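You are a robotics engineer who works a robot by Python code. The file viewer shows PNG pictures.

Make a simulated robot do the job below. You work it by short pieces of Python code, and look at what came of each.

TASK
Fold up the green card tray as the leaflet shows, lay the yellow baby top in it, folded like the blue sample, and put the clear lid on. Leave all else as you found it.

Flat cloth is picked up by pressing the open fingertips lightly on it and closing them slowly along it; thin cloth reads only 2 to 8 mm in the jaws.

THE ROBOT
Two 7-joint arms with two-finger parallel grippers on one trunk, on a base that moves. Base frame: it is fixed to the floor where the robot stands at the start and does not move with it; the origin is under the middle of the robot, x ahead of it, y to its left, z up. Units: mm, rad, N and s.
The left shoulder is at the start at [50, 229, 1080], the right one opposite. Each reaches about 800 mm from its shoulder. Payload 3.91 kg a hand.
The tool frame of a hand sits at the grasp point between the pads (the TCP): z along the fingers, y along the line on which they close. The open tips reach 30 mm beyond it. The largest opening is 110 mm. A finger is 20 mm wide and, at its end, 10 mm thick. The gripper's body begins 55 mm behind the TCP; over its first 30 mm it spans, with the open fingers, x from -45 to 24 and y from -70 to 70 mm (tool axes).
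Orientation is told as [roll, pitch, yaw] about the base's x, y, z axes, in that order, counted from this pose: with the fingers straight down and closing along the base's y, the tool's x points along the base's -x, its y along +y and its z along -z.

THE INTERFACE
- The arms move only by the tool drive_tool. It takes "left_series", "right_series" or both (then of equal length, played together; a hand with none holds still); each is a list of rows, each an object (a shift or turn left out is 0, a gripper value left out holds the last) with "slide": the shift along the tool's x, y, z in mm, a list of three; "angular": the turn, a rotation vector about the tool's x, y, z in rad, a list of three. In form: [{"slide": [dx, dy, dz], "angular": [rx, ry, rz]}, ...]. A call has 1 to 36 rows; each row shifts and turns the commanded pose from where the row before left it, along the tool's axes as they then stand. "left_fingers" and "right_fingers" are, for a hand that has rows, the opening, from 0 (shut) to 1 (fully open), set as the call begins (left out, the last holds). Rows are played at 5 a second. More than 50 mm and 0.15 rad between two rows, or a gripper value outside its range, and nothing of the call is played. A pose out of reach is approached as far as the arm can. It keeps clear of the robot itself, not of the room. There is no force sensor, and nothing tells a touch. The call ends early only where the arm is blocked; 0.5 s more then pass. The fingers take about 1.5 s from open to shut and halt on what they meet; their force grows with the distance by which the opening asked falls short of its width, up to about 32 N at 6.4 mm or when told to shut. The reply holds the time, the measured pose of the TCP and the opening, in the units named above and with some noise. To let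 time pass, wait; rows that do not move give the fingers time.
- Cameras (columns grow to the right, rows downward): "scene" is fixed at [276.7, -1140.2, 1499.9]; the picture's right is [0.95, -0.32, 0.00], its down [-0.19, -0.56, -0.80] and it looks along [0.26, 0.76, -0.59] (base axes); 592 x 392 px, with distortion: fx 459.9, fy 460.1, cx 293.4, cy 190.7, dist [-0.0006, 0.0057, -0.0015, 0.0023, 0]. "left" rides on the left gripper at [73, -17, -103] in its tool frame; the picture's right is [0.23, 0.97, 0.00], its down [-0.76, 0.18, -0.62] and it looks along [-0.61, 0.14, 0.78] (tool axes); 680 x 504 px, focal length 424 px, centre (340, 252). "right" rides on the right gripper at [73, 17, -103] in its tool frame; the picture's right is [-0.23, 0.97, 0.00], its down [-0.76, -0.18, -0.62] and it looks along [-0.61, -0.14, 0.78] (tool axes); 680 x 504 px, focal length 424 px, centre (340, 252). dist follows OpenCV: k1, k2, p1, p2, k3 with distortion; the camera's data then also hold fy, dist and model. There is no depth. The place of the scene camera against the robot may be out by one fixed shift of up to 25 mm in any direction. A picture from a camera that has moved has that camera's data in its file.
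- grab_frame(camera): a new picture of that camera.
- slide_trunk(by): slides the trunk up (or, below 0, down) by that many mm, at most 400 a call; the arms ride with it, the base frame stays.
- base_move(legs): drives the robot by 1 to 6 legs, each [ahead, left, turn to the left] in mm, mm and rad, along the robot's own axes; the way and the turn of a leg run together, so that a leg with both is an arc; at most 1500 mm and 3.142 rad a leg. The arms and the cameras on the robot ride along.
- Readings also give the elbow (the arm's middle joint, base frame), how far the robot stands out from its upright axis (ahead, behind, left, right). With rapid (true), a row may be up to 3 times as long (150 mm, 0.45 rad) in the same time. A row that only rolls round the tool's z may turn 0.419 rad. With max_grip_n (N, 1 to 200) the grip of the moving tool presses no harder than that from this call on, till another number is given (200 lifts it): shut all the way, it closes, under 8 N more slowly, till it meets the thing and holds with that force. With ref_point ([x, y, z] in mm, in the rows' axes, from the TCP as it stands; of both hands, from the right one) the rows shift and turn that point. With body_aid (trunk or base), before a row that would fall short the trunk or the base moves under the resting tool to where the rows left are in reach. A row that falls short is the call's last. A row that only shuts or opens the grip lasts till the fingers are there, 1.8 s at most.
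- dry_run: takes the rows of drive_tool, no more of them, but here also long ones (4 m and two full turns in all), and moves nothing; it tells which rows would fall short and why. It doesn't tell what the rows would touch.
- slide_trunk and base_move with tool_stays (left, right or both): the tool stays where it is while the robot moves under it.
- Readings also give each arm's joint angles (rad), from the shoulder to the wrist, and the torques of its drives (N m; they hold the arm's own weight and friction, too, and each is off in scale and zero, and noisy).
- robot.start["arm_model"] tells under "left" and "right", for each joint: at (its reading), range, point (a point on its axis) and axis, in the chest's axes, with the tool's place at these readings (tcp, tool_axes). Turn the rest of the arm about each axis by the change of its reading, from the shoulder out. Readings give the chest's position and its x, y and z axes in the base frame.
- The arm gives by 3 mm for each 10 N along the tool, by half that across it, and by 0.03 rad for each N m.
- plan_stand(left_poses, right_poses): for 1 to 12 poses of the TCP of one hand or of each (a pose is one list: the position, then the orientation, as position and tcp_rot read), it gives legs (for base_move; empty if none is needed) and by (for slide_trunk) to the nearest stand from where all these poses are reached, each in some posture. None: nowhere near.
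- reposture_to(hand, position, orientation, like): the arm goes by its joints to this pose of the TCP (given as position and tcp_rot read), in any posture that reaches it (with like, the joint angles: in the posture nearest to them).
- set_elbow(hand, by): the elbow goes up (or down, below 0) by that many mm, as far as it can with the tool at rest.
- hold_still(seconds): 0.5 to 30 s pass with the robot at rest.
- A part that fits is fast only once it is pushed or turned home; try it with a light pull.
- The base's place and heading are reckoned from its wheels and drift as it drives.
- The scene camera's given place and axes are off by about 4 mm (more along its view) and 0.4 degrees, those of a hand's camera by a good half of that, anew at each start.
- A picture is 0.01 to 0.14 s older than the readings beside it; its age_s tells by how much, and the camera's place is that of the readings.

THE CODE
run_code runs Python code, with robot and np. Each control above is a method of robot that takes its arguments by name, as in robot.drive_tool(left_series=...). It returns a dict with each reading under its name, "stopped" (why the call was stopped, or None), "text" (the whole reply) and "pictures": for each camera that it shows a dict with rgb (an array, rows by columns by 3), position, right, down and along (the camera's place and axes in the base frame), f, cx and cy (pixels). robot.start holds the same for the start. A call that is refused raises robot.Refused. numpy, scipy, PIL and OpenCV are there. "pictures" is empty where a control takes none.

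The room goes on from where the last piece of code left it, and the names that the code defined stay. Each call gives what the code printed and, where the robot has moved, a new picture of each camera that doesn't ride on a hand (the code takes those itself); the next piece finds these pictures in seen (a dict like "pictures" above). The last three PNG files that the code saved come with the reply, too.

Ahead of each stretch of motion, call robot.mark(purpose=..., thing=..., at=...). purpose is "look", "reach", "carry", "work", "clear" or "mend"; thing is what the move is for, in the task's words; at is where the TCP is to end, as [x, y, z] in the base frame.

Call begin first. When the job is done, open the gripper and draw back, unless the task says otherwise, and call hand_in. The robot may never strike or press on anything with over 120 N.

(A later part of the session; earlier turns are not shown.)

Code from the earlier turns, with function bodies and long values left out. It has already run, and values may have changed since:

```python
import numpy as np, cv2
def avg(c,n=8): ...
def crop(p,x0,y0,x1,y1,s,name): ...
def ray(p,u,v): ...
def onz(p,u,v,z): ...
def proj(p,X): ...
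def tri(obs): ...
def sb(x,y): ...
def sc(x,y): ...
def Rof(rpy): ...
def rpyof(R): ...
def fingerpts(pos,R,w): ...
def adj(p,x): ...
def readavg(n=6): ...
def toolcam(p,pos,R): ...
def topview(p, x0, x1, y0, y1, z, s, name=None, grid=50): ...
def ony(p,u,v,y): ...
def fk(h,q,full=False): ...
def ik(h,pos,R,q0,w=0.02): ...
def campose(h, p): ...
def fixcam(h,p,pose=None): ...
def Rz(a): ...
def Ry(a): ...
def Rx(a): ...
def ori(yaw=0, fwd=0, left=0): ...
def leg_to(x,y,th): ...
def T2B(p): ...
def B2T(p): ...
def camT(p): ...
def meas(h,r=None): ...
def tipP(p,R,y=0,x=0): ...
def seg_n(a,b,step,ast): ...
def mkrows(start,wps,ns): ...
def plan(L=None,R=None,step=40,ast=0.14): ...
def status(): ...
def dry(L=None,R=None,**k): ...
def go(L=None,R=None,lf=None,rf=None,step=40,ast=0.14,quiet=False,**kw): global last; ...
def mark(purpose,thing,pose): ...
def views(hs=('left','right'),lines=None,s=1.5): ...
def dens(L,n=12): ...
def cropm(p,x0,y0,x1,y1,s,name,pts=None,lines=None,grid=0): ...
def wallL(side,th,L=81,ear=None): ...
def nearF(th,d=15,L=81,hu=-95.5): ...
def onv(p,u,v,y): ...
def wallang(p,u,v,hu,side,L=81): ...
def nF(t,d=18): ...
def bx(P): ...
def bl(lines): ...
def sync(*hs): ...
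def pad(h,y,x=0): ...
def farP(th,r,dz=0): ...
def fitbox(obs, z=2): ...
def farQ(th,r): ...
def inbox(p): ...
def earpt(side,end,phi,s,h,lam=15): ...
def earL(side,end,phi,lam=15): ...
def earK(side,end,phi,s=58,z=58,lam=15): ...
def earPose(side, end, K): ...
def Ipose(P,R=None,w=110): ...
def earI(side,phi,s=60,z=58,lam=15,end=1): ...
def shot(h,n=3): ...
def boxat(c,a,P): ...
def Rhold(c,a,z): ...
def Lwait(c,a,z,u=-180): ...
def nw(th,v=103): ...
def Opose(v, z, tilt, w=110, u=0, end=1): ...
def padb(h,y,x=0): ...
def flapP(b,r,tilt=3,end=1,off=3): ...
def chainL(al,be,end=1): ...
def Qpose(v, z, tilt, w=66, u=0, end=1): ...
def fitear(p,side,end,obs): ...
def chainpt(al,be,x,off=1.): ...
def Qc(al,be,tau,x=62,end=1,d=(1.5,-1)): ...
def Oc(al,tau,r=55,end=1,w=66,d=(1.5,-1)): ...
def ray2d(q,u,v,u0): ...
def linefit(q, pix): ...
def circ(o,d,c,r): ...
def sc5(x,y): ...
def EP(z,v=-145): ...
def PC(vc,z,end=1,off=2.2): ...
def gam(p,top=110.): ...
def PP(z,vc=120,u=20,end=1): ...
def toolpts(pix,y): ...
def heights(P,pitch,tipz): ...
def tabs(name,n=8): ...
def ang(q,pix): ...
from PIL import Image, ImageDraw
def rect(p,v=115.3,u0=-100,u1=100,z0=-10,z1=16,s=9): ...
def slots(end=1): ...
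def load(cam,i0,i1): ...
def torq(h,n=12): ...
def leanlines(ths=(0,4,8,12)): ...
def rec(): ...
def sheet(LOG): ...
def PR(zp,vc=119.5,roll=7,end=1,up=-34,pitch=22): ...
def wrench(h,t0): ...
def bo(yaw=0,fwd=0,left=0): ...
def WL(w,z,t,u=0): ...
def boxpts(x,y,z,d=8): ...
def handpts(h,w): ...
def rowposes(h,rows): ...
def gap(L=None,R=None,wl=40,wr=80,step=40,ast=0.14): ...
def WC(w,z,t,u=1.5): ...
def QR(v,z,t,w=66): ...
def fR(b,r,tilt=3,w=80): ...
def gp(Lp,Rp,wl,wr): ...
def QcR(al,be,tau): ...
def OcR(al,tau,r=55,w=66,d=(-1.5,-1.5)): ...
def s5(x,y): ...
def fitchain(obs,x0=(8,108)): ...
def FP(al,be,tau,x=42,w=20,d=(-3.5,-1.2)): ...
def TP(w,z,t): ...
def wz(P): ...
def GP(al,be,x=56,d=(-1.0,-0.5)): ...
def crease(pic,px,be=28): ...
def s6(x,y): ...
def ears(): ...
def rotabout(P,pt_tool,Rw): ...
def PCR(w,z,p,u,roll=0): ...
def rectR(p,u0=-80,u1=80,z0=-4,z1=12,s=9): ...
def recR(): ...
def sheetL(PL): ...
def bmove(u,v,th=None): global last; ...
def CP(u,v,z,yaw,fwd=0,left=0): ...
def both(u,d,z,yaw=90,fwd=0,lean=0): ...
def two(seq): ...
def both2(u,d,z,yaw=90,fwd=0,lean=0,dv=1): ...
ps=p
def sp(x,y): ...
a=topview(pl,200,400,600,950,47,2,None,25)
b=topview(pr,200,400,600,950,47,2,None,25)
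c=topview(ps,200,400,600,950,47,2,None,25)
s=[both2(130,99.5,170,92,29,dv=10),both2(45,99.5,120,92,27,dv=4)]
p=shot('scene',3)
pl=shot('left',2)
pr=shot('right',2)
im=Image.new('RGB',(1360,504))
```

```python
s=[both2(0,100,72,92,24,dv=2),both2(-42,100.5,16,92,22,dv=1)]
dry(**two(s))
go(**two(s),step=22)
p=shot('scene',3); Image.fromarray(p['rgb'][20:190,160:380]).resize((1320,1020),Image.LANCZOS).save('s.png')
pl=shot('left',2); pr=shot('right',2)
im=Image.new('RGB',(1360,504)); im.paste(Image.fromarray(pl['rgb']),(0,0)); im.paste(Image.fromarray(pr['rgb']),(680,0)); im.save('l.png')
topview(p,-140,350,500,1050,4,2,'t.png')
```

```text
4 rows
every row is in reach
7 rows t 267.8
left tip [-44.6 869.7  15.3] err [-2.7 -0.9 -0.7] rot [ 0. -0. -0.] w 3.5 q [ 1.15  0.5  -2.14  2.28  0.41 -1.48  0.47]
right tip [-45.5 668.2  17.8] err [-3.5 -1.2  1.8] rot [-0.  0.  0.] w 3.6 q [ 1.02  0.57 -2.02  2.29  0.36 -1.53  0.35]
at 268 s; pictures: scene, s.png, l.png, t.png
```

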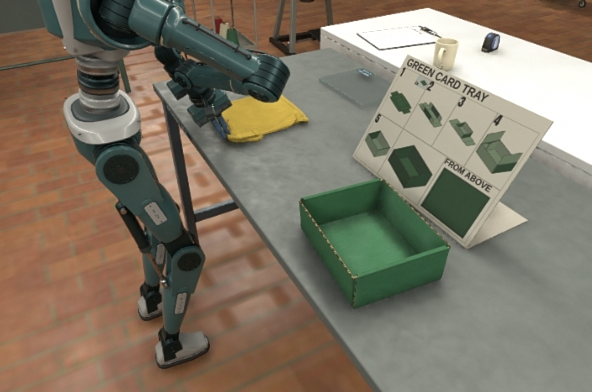

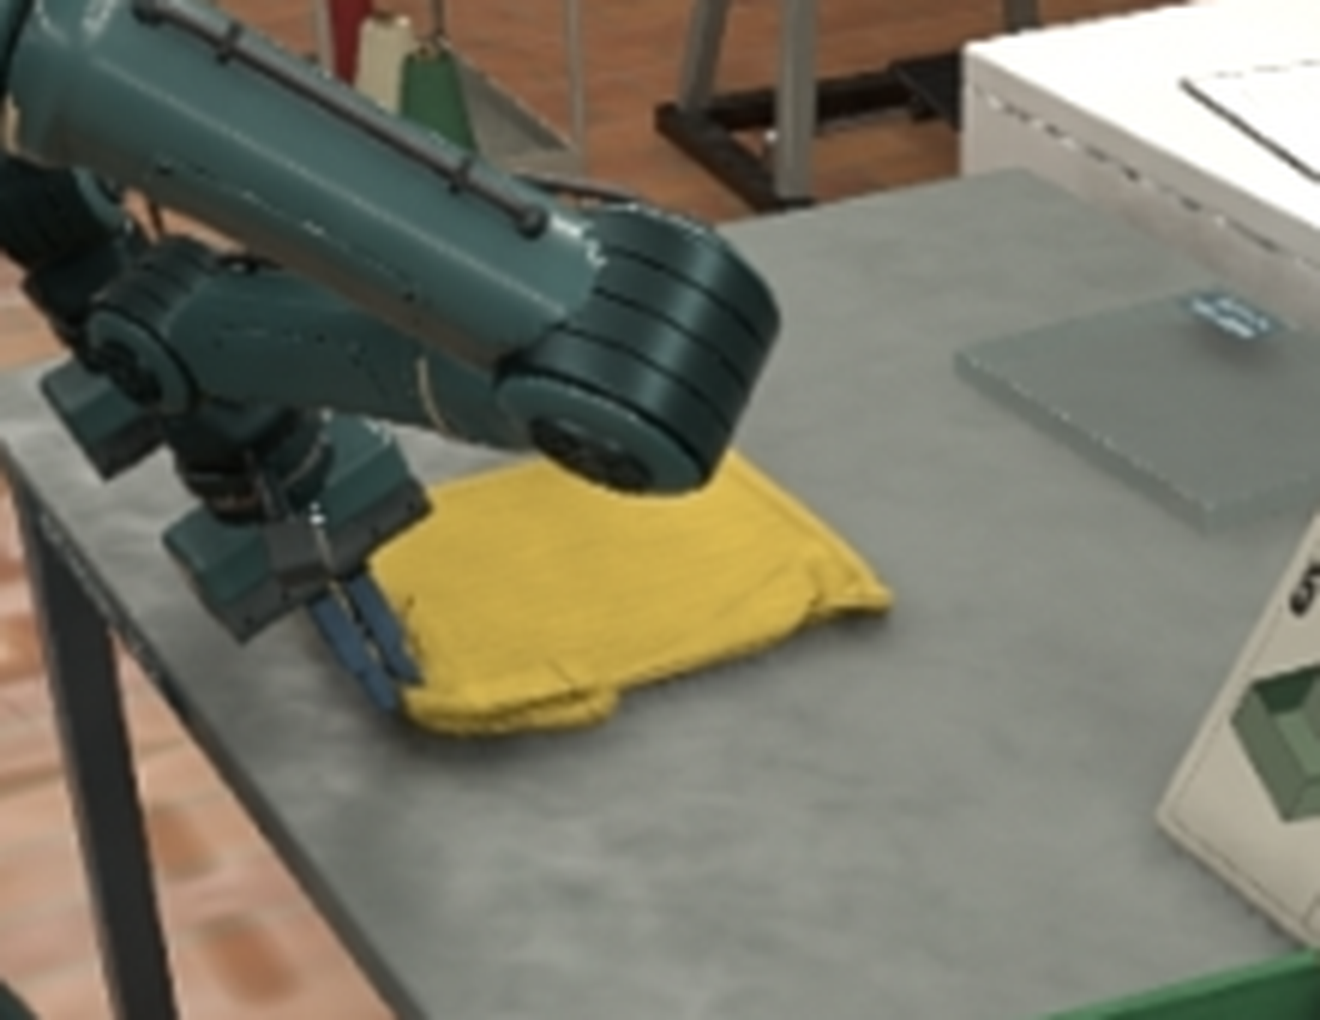

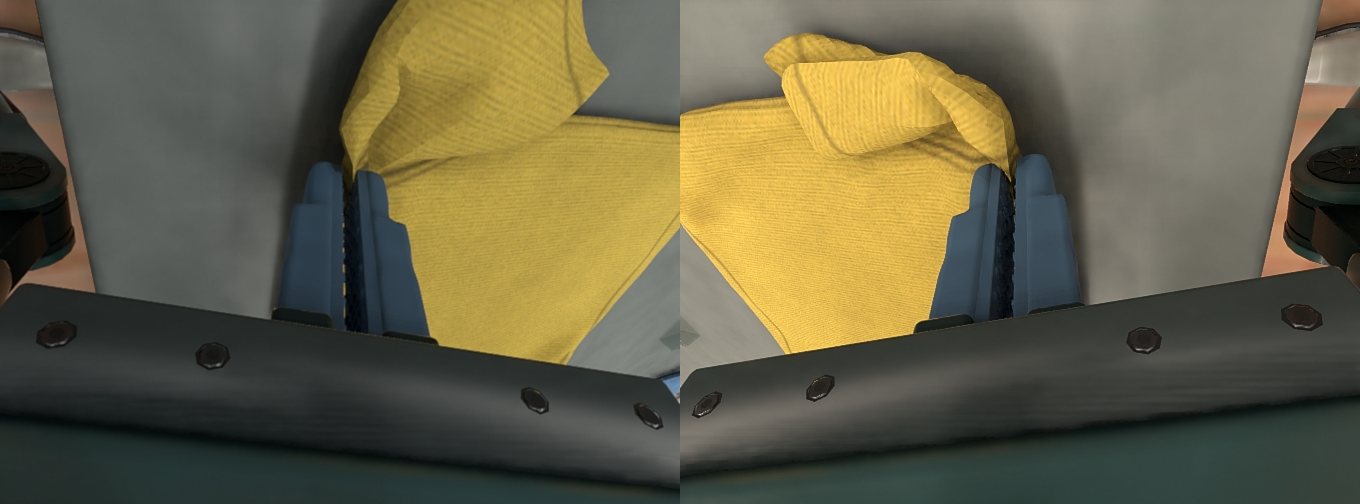

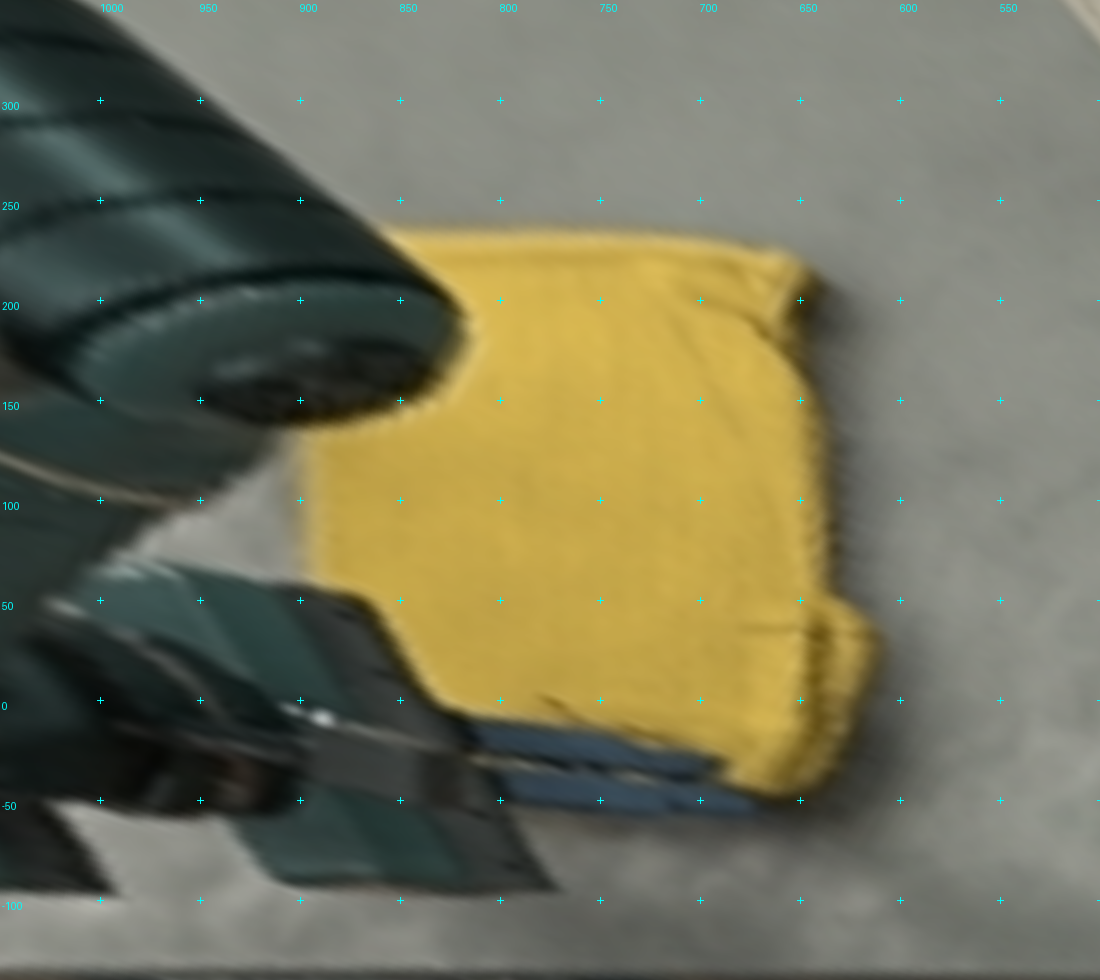

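```python
s=[both2(-52,100.5,17,92,22),both2(-56,101,45,92,18),both2(-30,110,110,85,14)]
dry(**two(s))
mark('clear','yellow baby top',s[-1][0])
last=robot.drive_tool(left_series=[{}]*2,right_series=[{}]*2,left_fingers=36/110,right_fingers=36/110)
go(**two(s),step=25)
p=shot('scene',3); 
pl=shot('left',2); pr=shot('right',2)
im=Image.new('RGB',(1360,504)); im.paste(Image.fromarray(pl['rgb']),(0,0)); im.paste(Image.fromarray(pr['rgb']),(680,0)); im.save('l.png')
topview(p,-140,350,500,1050,4,2,'t.png')
a=topview(pl,-140,260,770,1020,4,2.5,None,25); b=topview(pr,-140,260,520,770,4,2.5,None,25)
im=Image.new('RGB',(a.width+b.width,a.height)); im.paste(a,(0,0)); im.paste(b,(a.width,0)); im.save('s.png')
```

```text
4 rows
every row is in reach
6 rows t 270.9
left tip [-31.8 879.1 109.5] err [-1.9 -0.9 -0.5] rot [-0.   -0.01 -0.  ] w 35.7 q [ 1.35  0.63 -1.89  2.44  0.87 -1.5   0.41]
right tip [-32.6 662.1 110.5] err [-2.6  2.1  0.5] rot [0. 0. 0.] w 35.7 q [ 1.2   0.66 -1.75  2.44  0.84 -1.6   0.33]
at 271 s; pictures: scene, l.png, t.png, s.png
```

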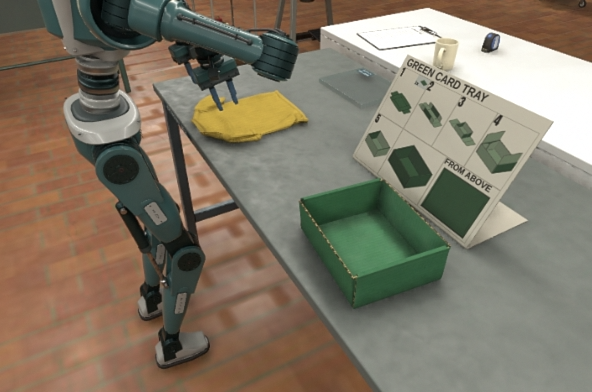

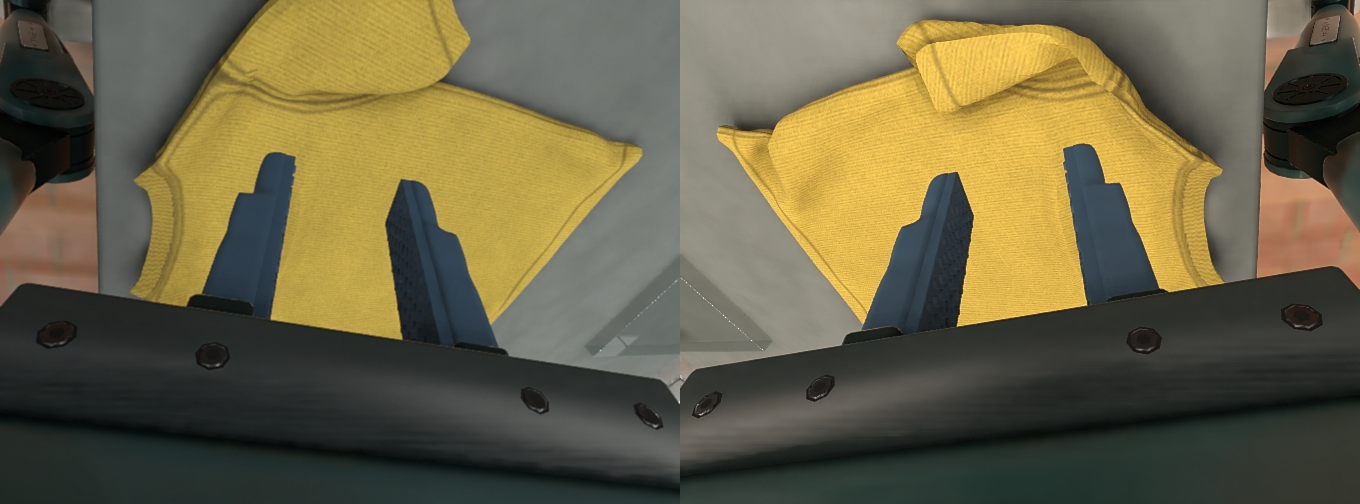

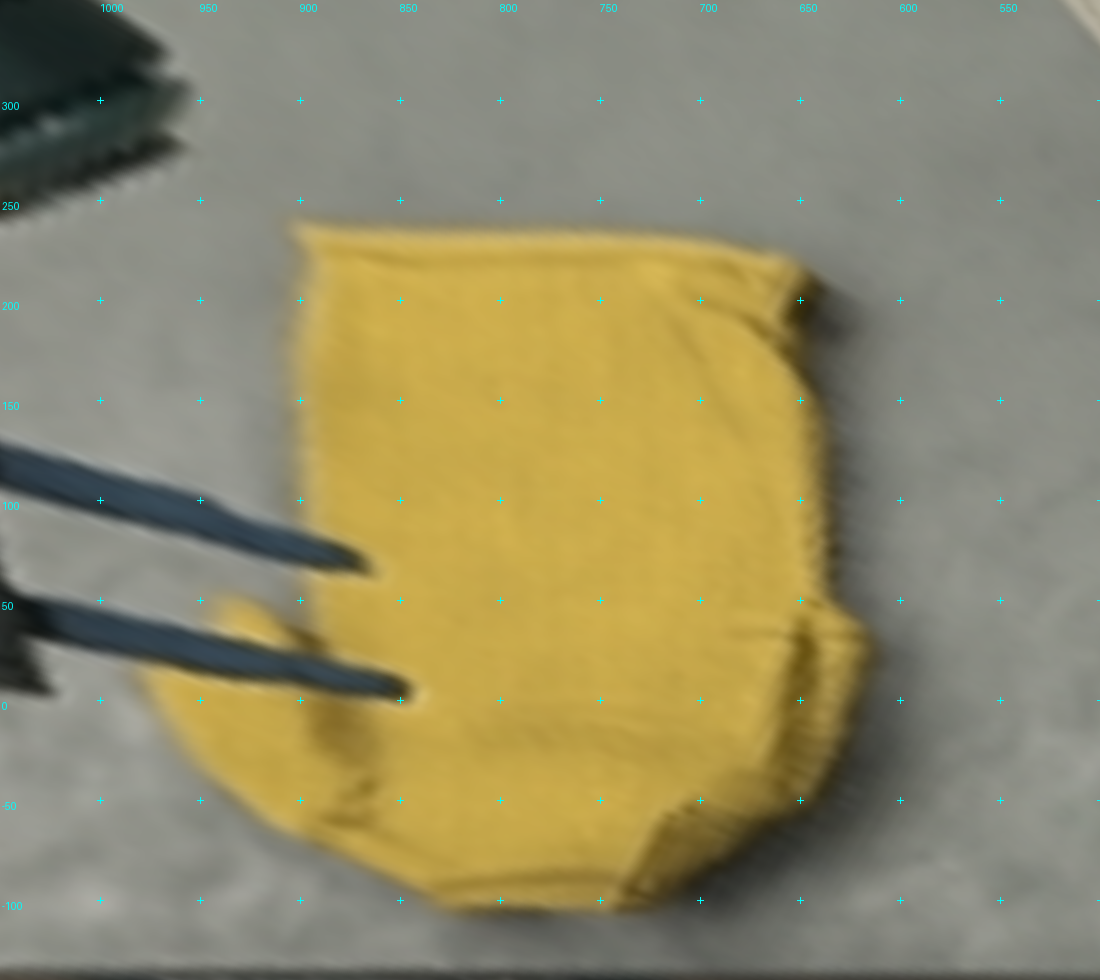

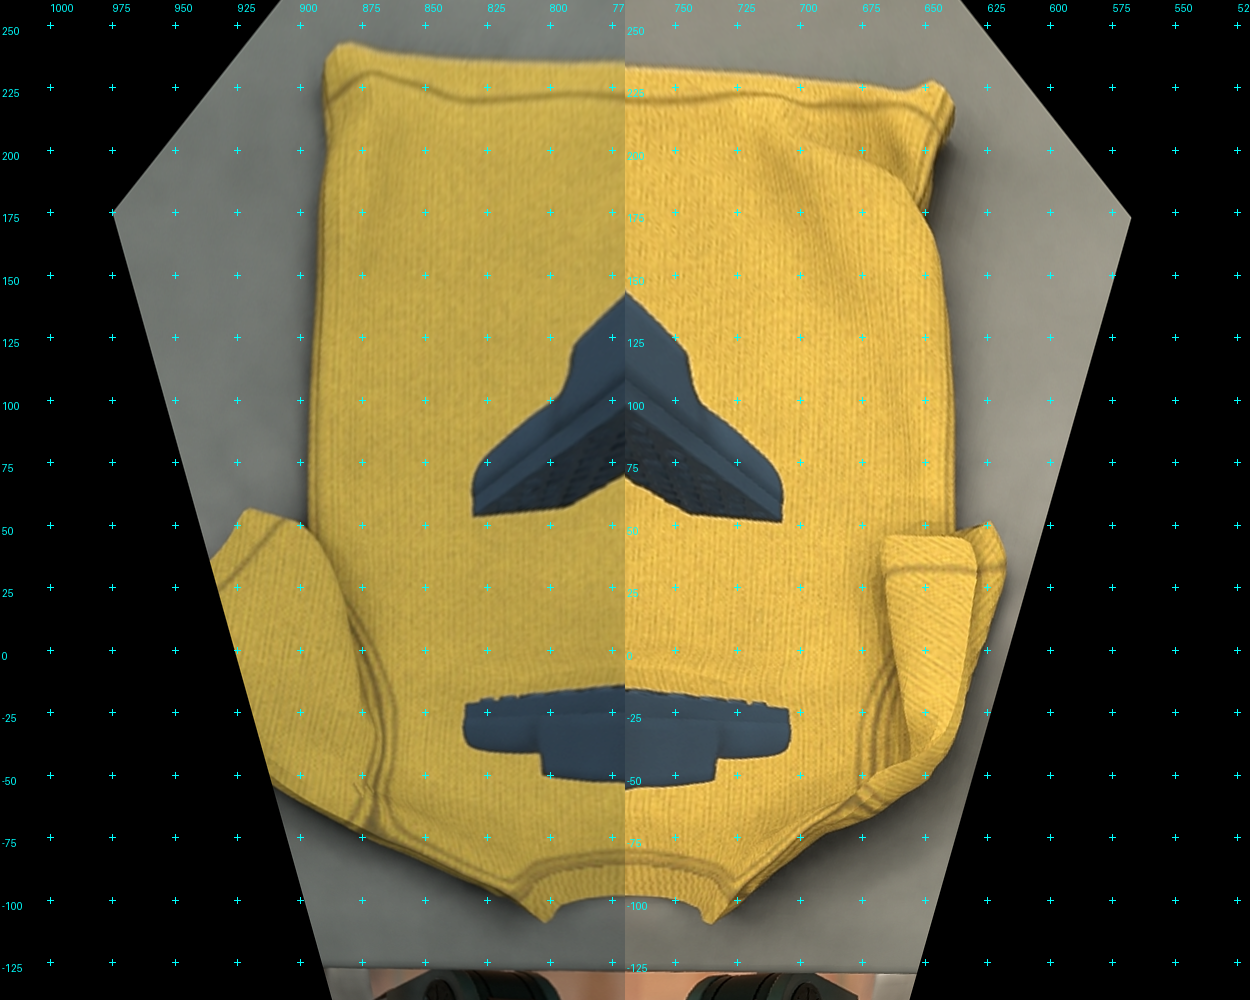

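```python
ps=shot('scene',8); pl=shot('left',4); pr=shot('right',4)
def crop(p,x0,y0,x1,y1,s,name,g=20):
    im=Image.fromarray(p['rgb'][y0:y1,x0:x1]).resize(((x1-x0)*s,(y1-y0)*s),Image.BICUBIC); d=ImageDraw.Draw(im)
    for x in range(-(-x0//g)*g,x1,g): d.line([(x-x0+.5)*s,0,(x-x0+.5)*s,6],fill='cyan'); d.text(((x-x0+.5)*s+2,6),str(x),fill='cyan')
    for y in range(-(-y0//g)*g,y1,g): d.line([0,(y-y0+.5)*s,6,(y-y0+.5)*s],fill='cyan'); d.text((8,(y-y0+.5)*s-5),str(y),fill='cyan')
    if name: im.save(name)
    return im
crop(ps,180,80,320,155,9,'s.png',10); crop(pr,190,0,570,200,3,'r.png'); crop(pr,20,60,220,260,4,'t.png')
```

```text
at 271 s; pictures: s.png, r.png, t.png
```

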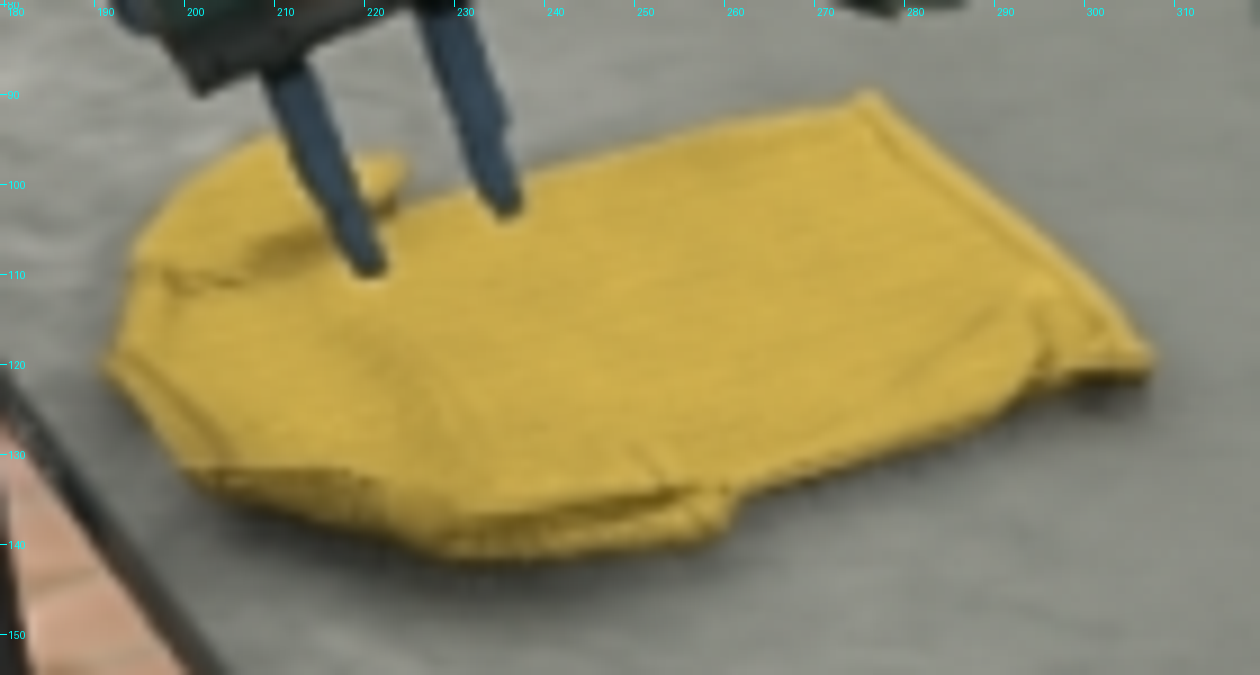

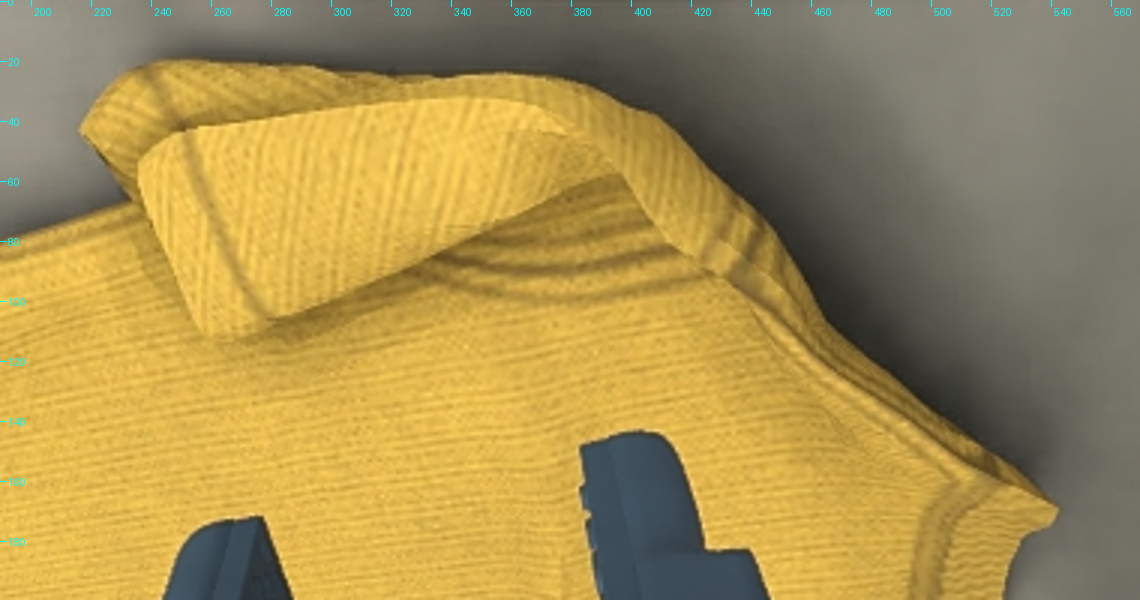

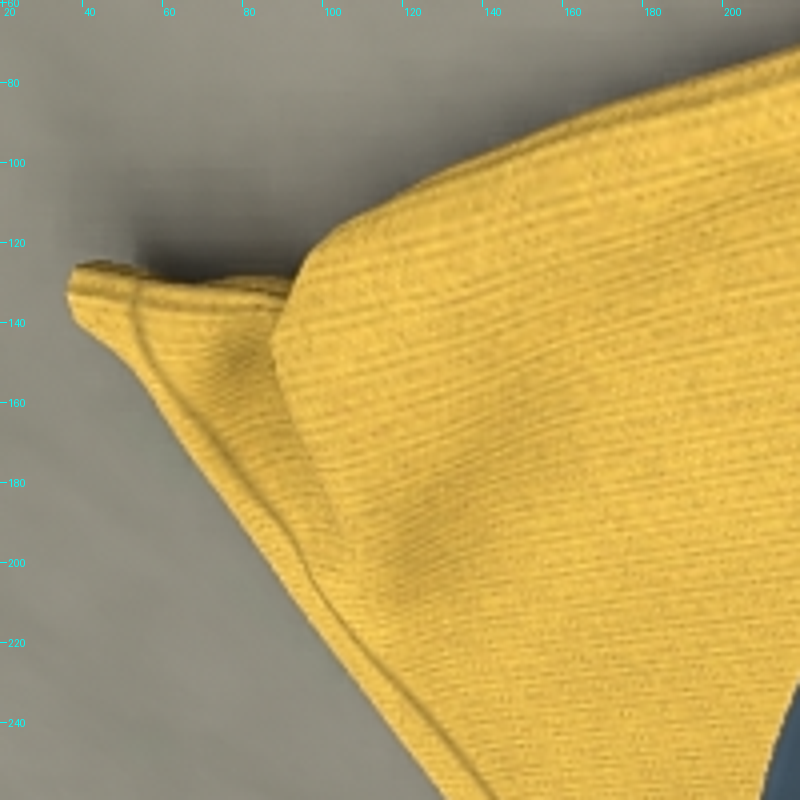

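```python
for nm,o in dict(stitch_in=[(pr,279,106),(ps,249.3,129)],stitch_fold=[(pr,250,44),(ps,253.5,133.5)],hemR=[(pr,37,134),(ps,307.5,119)],cuffbot=[(pr,216,43),(ps,261,135)],
   collarR=[(pr,542,170),(ps,199.5,131.5)],collarL=[(pl,135,180),(ps,190.5,120)],hemL=[(pl,642,151),(ps,276,90)],cuffLbot=[(pl,469,38),(ps,224.5,97)],shR=[(pr,428,90),(ps,218,132)]).items():
    X,r=tri(o); print(nm,X.round(0),np.round(r,1))
for z in (4,10,15,20): print(z,onz(pr,258,111,z).round(0),onz(pr,236,54,z).round(0),onz(pr,395,58,z).round(0), onz(ps,210,94,z).round(0))
print(last['text'])
```

```text
stitch_in [ 22. 661.  19.] [0.2 0.2]
stitch_fold [ 21. 627.  21.] [1.3 1.3]
hemR [212. 641.  13.] [0.1 0.1]
cuffbot [ 44. 623.  13.] [2. 2.]
collarR [-109.  732.   11.] [0.4 0.4]
collarL [-109.  809.   14.] [1.6 1.6]
hemL [230. 889.   9.] [0.8 0.8]
cuffLbot [ 50. 923.  10.] [1.3 1.3]
shR [-66. 669.  30.] [6.7 6.7]
4 [ 45. 665.   4.] [ 43. 632.   4.] [-43. 656.   4.] [ 17. 981.   4.]
10 [ 41. 664.  10.] [ 39. 631.  10.] [-44. 654.  10.] [ 13. 969.  10.]
15 [ 38. 662.  15.] [ 36. 630.  15.] [-45. 653.  15.] [ 10. 958.  15.]
20 [ 35. 660.  20.] [ 33. 629.  20.] [-46. 652.  20.] [  6. 947.  20.]
t: 270.9
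left_position: [469.6, 271.8, 958.6]
left_tcp_rot: [0.248, -0.022, -1.317]
left_grip_width: 35.7
left_joint angles: [1.354, 0.634, -1.894, 2.438, 0.871, -1.499, 0.408]
left_joint torques: [10.71, 0.54, 5.36, 0.11, -0.25, 0.37, -0.21]
left_elbow: [443.8, 557.9, 1197.8]
right_position: [505.7, 57.8, 959.6]
right_tcp_rot: [-0.243, -0.022, 1.657]
right_grip_width: 35.7
right_joint angles: [1.203, 0.661, -1.751, 2.443, 0.836, -1.6, 0.332]
right_joint torques: [8.53, 1.56, 2.99, 3.14, -0.12, -0.13, -0.04]
right_elbow: [563.9, -231.3, 1160.3]
left joints allow a turn about the tool's z of: [4.014, -3.142]
right joints allow a turn about the tool's z of: [3.142, -4.014]
trunk travel left (down, up): [-479.0, 24.0]
robot x, y, heading: [207.4, 117.4, 0.173]
stands out: [371.0, 295.0, 463.0, 467.0]
chest position: [212.8, 116.6, 1257.6]
chest axes: [[0.9853, 0.1706, 0.0], [-0.1706, 0.9853, 0.0], [0.0, 0.0, 1.0]]
at 271 s; pictures: none, as the robot has not moved
```

```python
Lq=[CP(90,800,110,-40,15),CP(190,680,70,0,20),CP(200,662,45,0,20),CP(200,660,40,0,20),CP(200,659,1,0,20),CP(202,668,28,0,20,-8),CP(205,690,40,0,18,-20),CP(208,715,30,0,15,-32),CP(210,722,16,0,15,-35)]
Rq=[CP(0,690,60,35,5),CP(12,690,9,5,0),CP(2,630,9,5,0),CP(-5,590,25,5,0),CP(-3,582,1,5,0),CP(-5,600,55,5,0),CP(-8,680,100,0,0),CP(-12,770,55,0,5),CP(-14,800,18,0,5)]
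print(gap(Lq,Rq,30,30)); dry(Lq,Rq)
print(robot.start['arm_model']['left'])
```

```text
[89, 63, 42, 24, 12, 9, 3, 1, 2, 2, 1, 2, 7, 9, 7, 3, 3, 3, 26, 27, 29, 17, 21, 31, 37, 41]
26 rows
every row is in reach
{'at': [1.43396, 0.26285, -1.076, 1.47899, 1.38021, -2.0101, 1.14022], 'range': [[-1.15192, 2.96706], [-0.40143, 2.56563], [-2.56563, 2.56563], [0.03491, 2.51327], [-2.86234, 2.86234], [-2.00713, 2.00713], [-3.00197, 3.00197]], 'point': [[50.0, 164.6, 0.0], [50.0, 229.0, 0.0], [139.0, 253.2, -12.2], [352.4, 292.6, -32.0], [407.2, 220.3, 5.3], [484.2, 52.6, 92.1], [484.2, 52.6, 37.1]], 'axis': [[0.0, -1.0, 0.0], [0.1364, 0.0, 0.9907], [-0.9566, -0.2599, 0.1317], [0.0022, -0.4585, -0.8887], [-0.3778, 0.8225, -0.4252], [-0.9087, -0.4174, 0.0], [0.0, 0.0, 1.0]], 'slides': [False, False, False, False, False, False, False], 'tcp': [484.2, 52.6, -97.9], 'tool_axes': [[-1.0, -0.0001, 0.0], [-0.0001, 1.0, 0.0], [0.0, 0.0, -1.0]]}
at 271 s; pictures: scene
```

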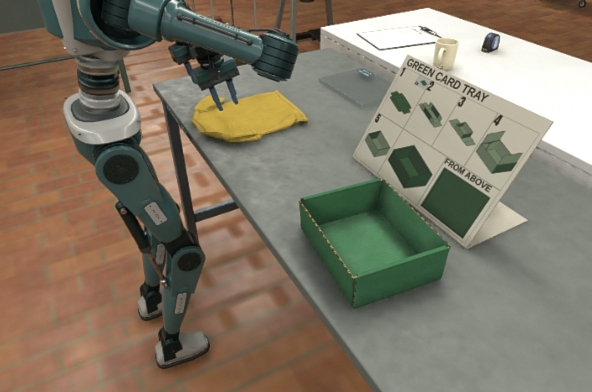

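```python
for fl,fr in ((16,16),(14,14),(18,20)):
    Lq=[CP(100,850,110,-40,15),CP(195,740,80,0,fl),CP(204,675,50,0,fl),CP(204,662,40,0,fl),CP(204,659,1,0,fl),CP(205,668,28,0,fl,-8),CP(208,690,40,0,fl,-20),CP(212,715,30,0,fl,-32),CP(214,722,16,0,fl,-35)]
    Rq=[CP(0,690,60,35,fr),CP(12,690,9,0,fr),CP(2,630,9,0,fr),CP(-5,590,25,0,fr),CP(-3,582,1,0,fr),CP(-5,600,55,0,fr),CP(-8,680,100,0,fr),CP(-12,770,55,0,fr),CP(-14,800,18,0,fr)]
    print(gap(Lq,Rq,30,30)); dry(Lq,Rq)
```

```text
[97, 79, 65, 56, 53, 56, 57, 57, 50, 49, 52, 47, 55, 59, 58, 65, 60, 50, 43, 53, 53, 54, 46, 49, 54, 61, 65]
27 rows
every row is in reach
[96, 79, 65, 55, 51, 53, 54, 54, 47, 46, 48, 45, 57, 61, 59, 66, 61, 51, 45, 50, 51, 51, 47, 52, 57, 62, 66]
27 rows
every row is in reach
[97, 80, 67, 59, 57, 61, 62, 63, 57, 56, 59, 50, 52, 59, 60, 68, 64, 52, 44, 59, 59, 59, 50, 50, 55, 61, 66]
27 rows
every row is in reach
at 271 s; pictures: scene
```

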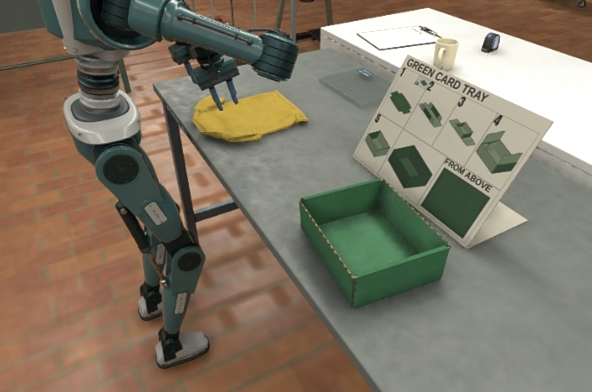

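```python
Lq=[CP(100,850,110,-40,15),CP(190,760,85,-5,14),CP(204,700,62,0,14),CP(204,672,55,0,14),CP(204,664,50,0,14)]
Rq=[CP(0,690,60,35,12),CP(12,692,10,5,10),CP(6,645,10,5,10),CP(-4,598,11,5,10),CP(-8,582,45,5,10)]
print(gap(Lq,Rq,30,30))
mark('mend','yellow baby top (smooth out the right sleeve)',Rq[-1])
go(Lq,Rq,lf=30,rf=32,step=25)
def look2(u0=-140,u1=260,v0=520,v1=1020,z=4,s=2.2,n=3):
    global pl,pr,ps
    ps=shot('scene',n); pl=shot('left',n); pr=shot('right',n)
    im=Image.new('RGB',(1360,504)); im.paste(Image.fromarray(pl['rgb']),(0,0)); im.paste(Image.fromarray(pr['rgb']),(680,0)); im.save('l.png')
look2()
topview(ps,-140,300,500,1050,4,2,'s.png')
a=topview(pl,130,270,590,760,6,4,None,25); b=topview(pr,-80,80,520,690,4,4,None,25)
im=Image.new('RGB',(a.width+b.width,b.height)); im.paste(a,(0,0)); im.paste(b,(a.width,0)); im.save('t.png')
```

```text
[94, 75, 64, 61, 66, 69, 56, 54, 45, 28, 10, 25, 34, 44, 47, 45]
18 rows t 275.0
left tip [203.2 664.6  49.8] err [-0.9  0.5 -0.2] rot [ 0. -0. -0.] w 29.8 q [ 1.16 -0.19 -1.54  0.91  0.95 -1.31  1.17]
right tip [-11.9 580.3  49.8] err [-3.9 -1.6  4.8] rot [-0.  0. -0.] w 31.8 q [ 0.82  0.98 -1.47  2.31  0.73 -1.43  1.28]
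at 275 s; pictures: scene, l.png, s.png, t.png
```

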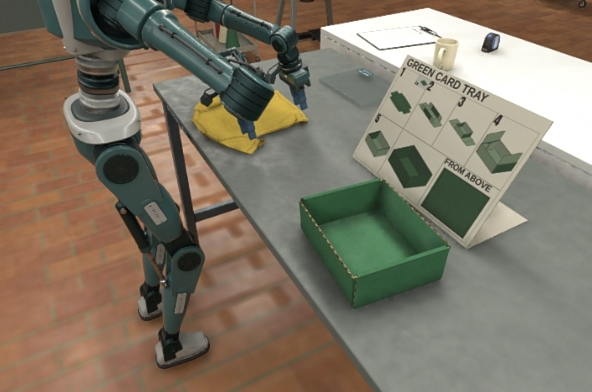

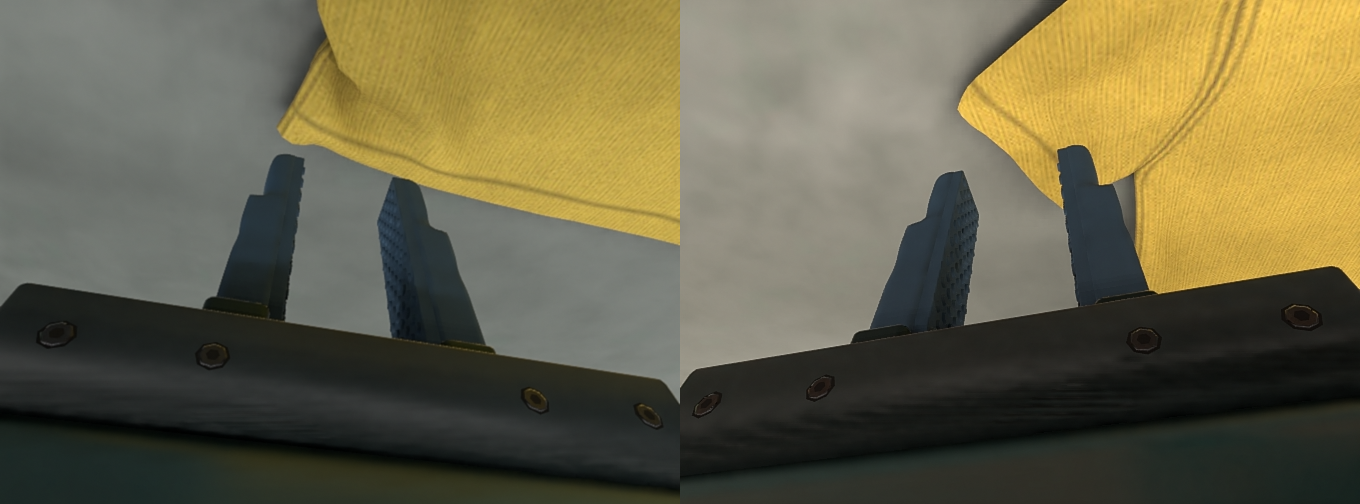

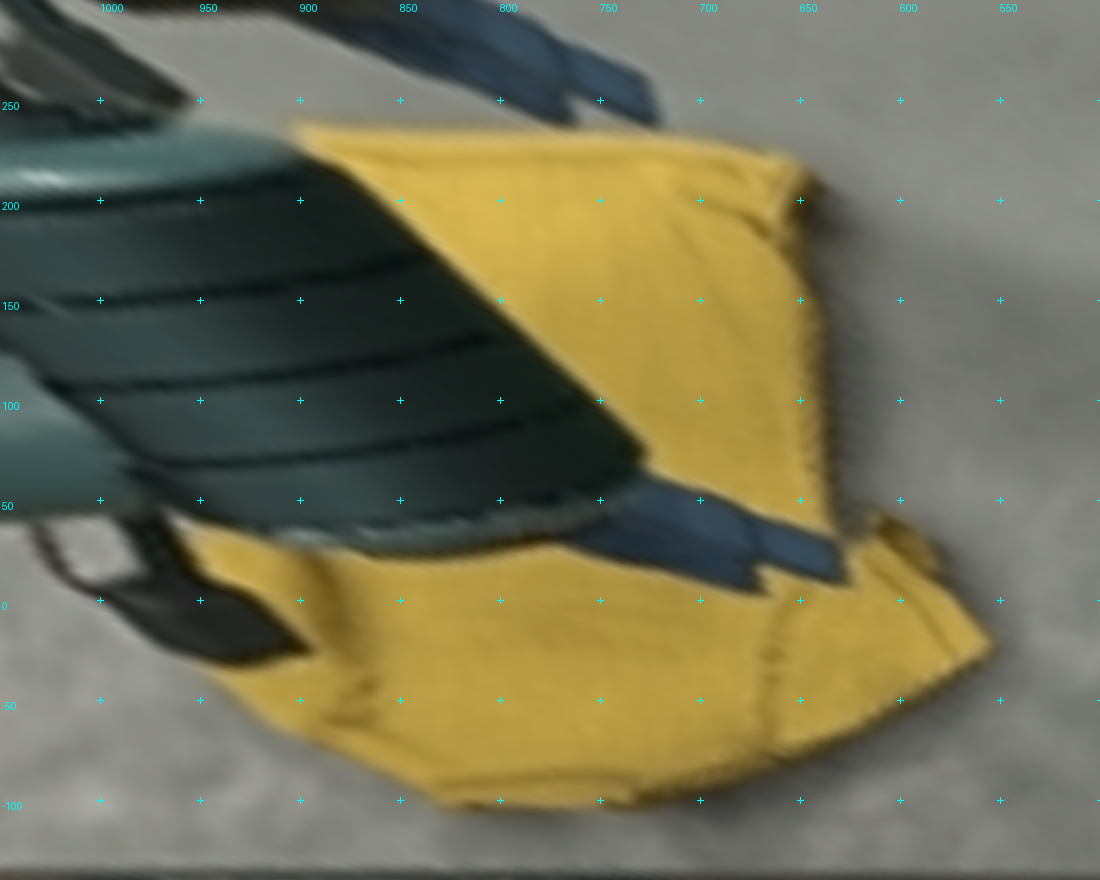

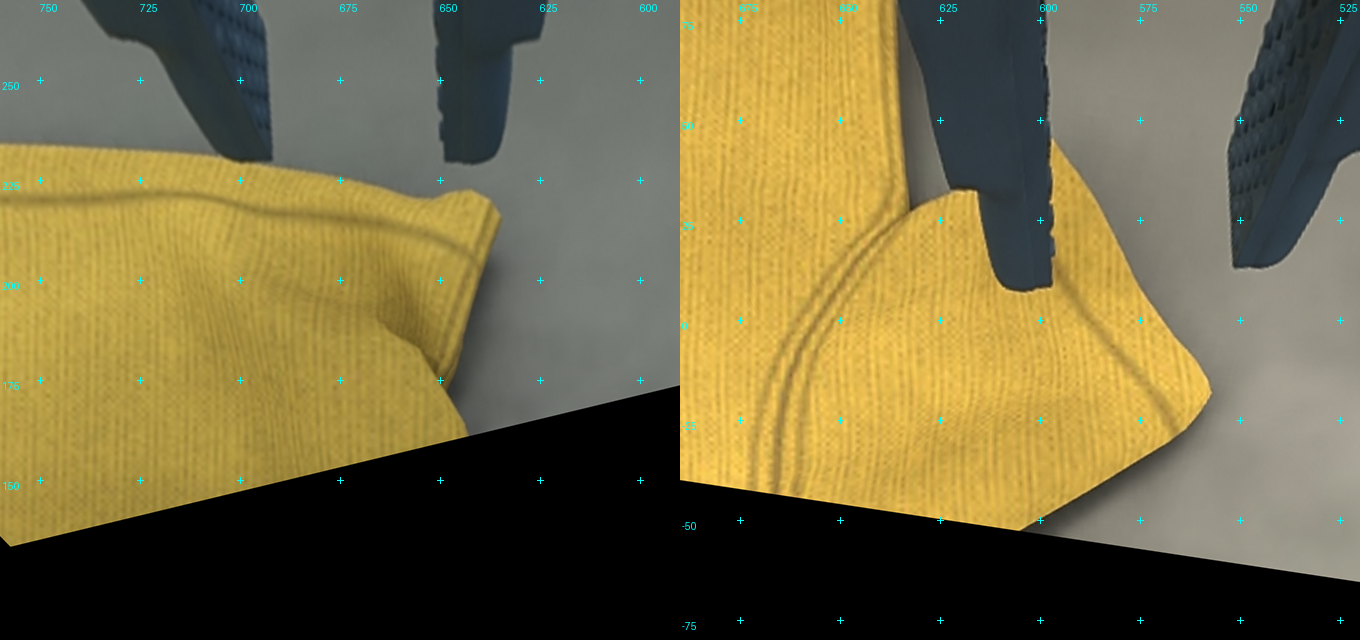

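```python
L1=CP(206,657.5,2.0,0,14); R1=CP(-10,586,1.0,3,10)
mark('reach','yellow baby top (right cuff and hem corner)',R1)
go([CP(206,658,18,0,14),L1],[CP(-10,586,18,3,10),R1],lf=26,step=20)
look2(n=1)
```

```text
3 rows t 276.1
left tip [204.  656.7   4.1] err [-2.  -0.8  2.1] rot [ 0. -0. -0.] w 25.5 q [ 1.08 -0.27 -1.56  0.71  0.92 -1.2   1.1 ]
right tip [-13.5 585.5   5.5] err [-3.5 -0.3  4.5] rot [-0.01 -0.   -0.  ] w 31.8 q [ 0.75  0.92 -1.53  2.2   0.62 -1.35  1.33]
at 276 s; pictures: scene, l.png
```

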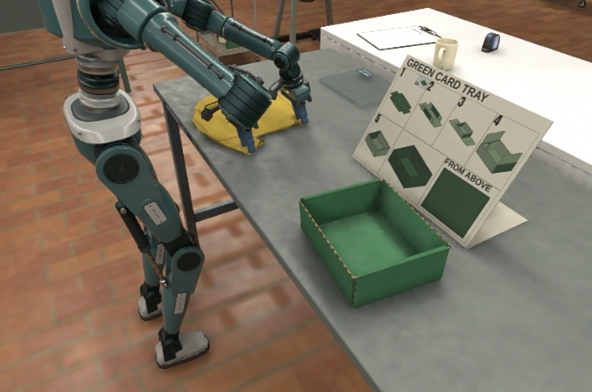

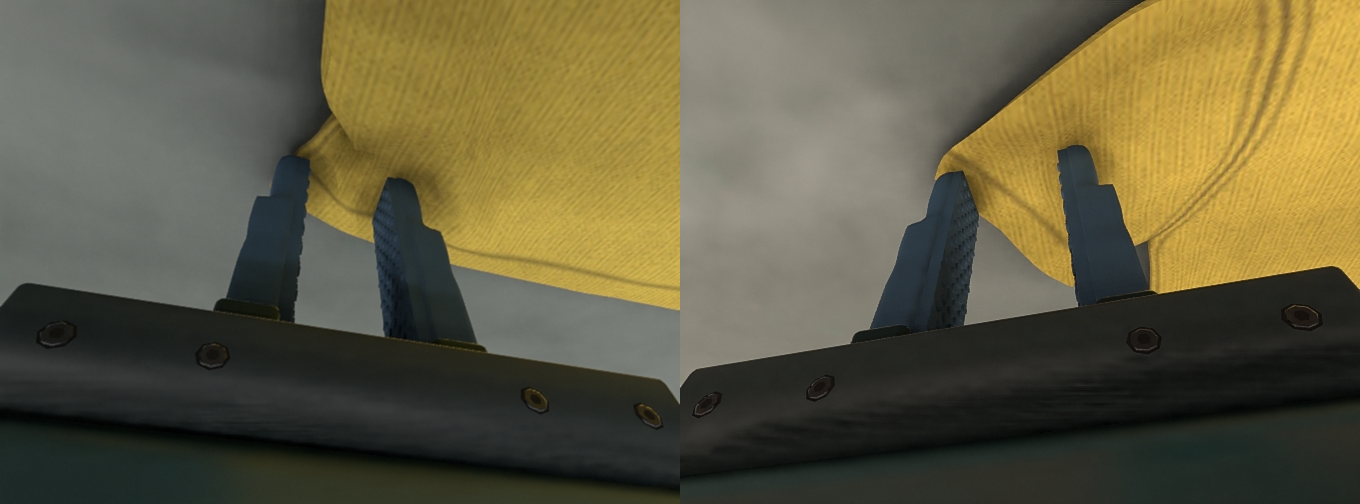

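```python
R1=CP(-10,586,-2.5,3,10)
mark('work','yellow baby top (pinch right cuff and hem corner)',R1)
go([L1],[R1],quiet=True)
status()
last=robot.drive_tool(left_series=[{}]*5,right_series=[{}]*5,left_fingers=0,right_fingers=0,max_grip_n=7.5)
print(last['t']); status()
look2(n=2)
topview(ps,-140,300,500,1050,4,2,'s.png')
```

```text
left tip [203.9 656.7   4.2] err [-2.1 -0.8  2.2] rot [ 0. -0. -0.] w 25.5 q [ 1.08 -0.27 -1.56  0.71  0.92 -1.2   1.1 ]
right tip [-12.4 585.9   3.9] err [-2.5  0.1  6.4] rot [-0.01 -0.   -0.  ] w 31.5 q [ 0.75  0.92 -1.53  2.2   0.62 -1.34  1.33]
279.7
left tip [203.5 657.1   4.2] err [-2.5 -0.5  2.2] rot [0. 0. 0.] w 2.5 q [ 1.08 -0.28 -1.55  0.71  0.91 -1.2   1.1 ]
right tip [-12.6 586.4   3.9] err [-2.7  0.4  6.4] rot [ 0. -0.  0.] w 2.4 q [ 0.74  0.93 -1.53  2.2   0.63 -1.34  1.32]
at 280 s; pictures: scene, l.png, s.png
```

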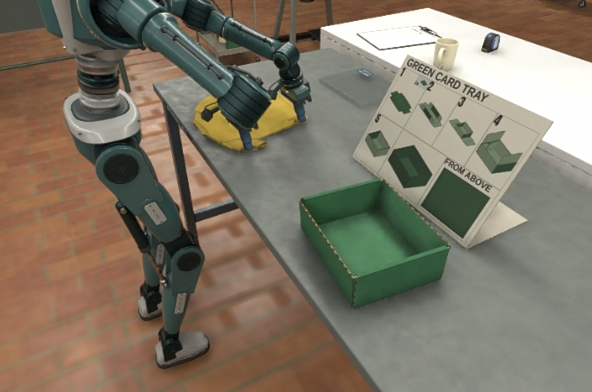

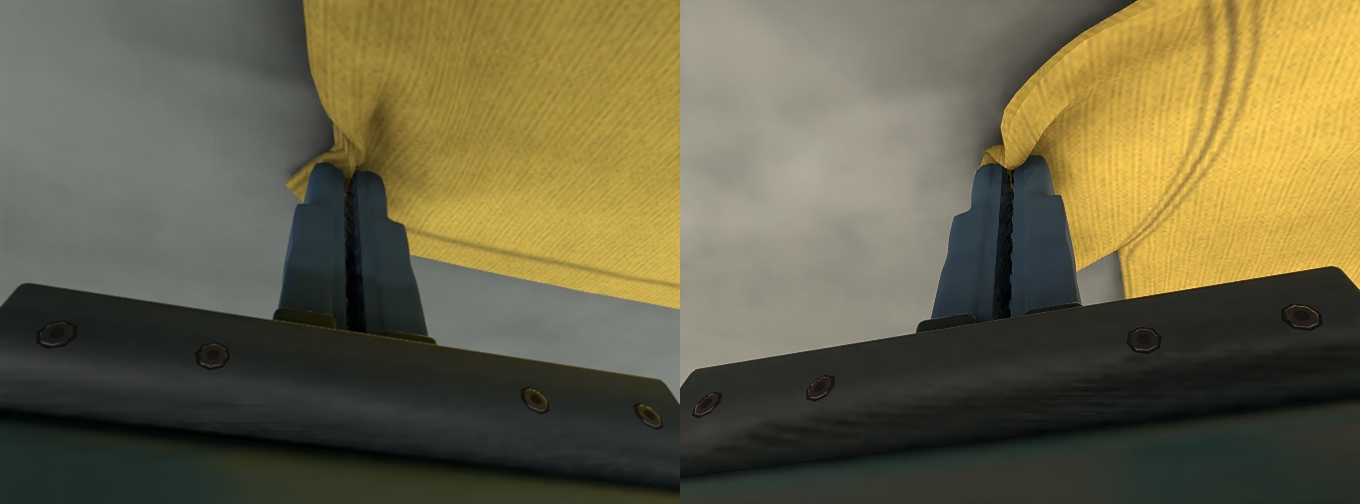

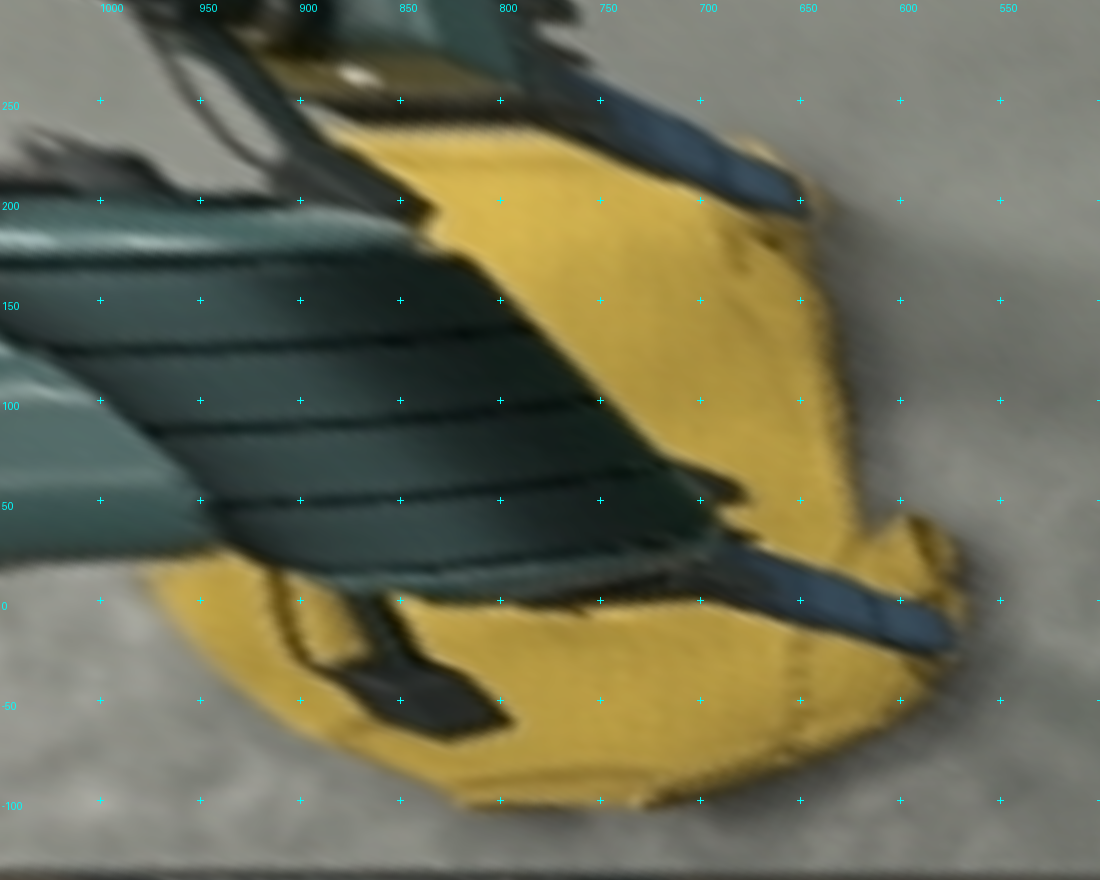

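```python
Lq=[CP(209,662,15,0,14,-4),CP(215,674,27,0,14,-12),CP(220,690,32,0,13,-22)]
Rq=[CP(-10,598,30,2,10,0),CP(-10,635,62,0,10,-4),CP(-10,690,76,0,10,-10)]
Lq2=[CP(223,704,28,0,12,-32),CP(224,713,19,0,12,-40)]
Rq2=[CP(-10,738,54,0,10,-18),CP(-10,768,18,0,10,-26)]
print(gap(Lq+Lq2,Rq+Rq2,4,4)); dry(Lq+Lq2,Rq+Rq2)
```

```text
[47, 49, 51, 54, 57, 61, 66, 67, 69]
9 rows
every row is in reach
at 280 s; pictures: scene
```

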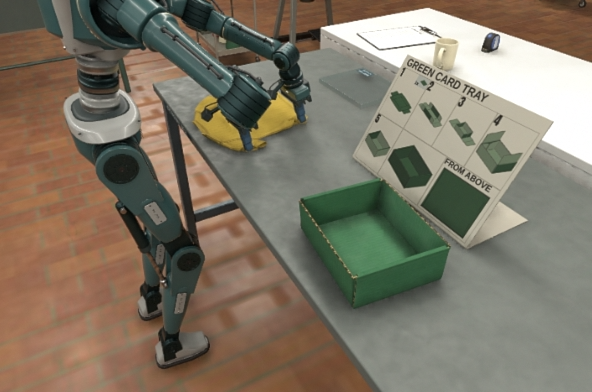

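```python
mark('work','yellow baby top (fold the right side in)',Rq2[-1])
go(Lq,Rq,lf=0,rf=0,max_grip_n=20,step=18,ast=0.08)
look2(n=2)
crop(ps,180,70,320,160,9,'s.png',10)
```

```text
9 rows t 282.0
left tip [221.6 688.6  33.9] err [ 1.6 -1.4  1.9] rot [ 0. -0. -0.] w 2.6 q [ 1.05  0.1  -1.42  1.11  1.09 -0.98  0.95]
right tip [-12.8 690.2  77.2] err [-2.7  0.3  1.2] rot [-0.    0.01 -0.  ] w 2.4 q [ 0.98  0.43 -1.57  2.15  0.83 -1.86  1.69]
at 282 s; pictures: scene, l.png, s.png
```

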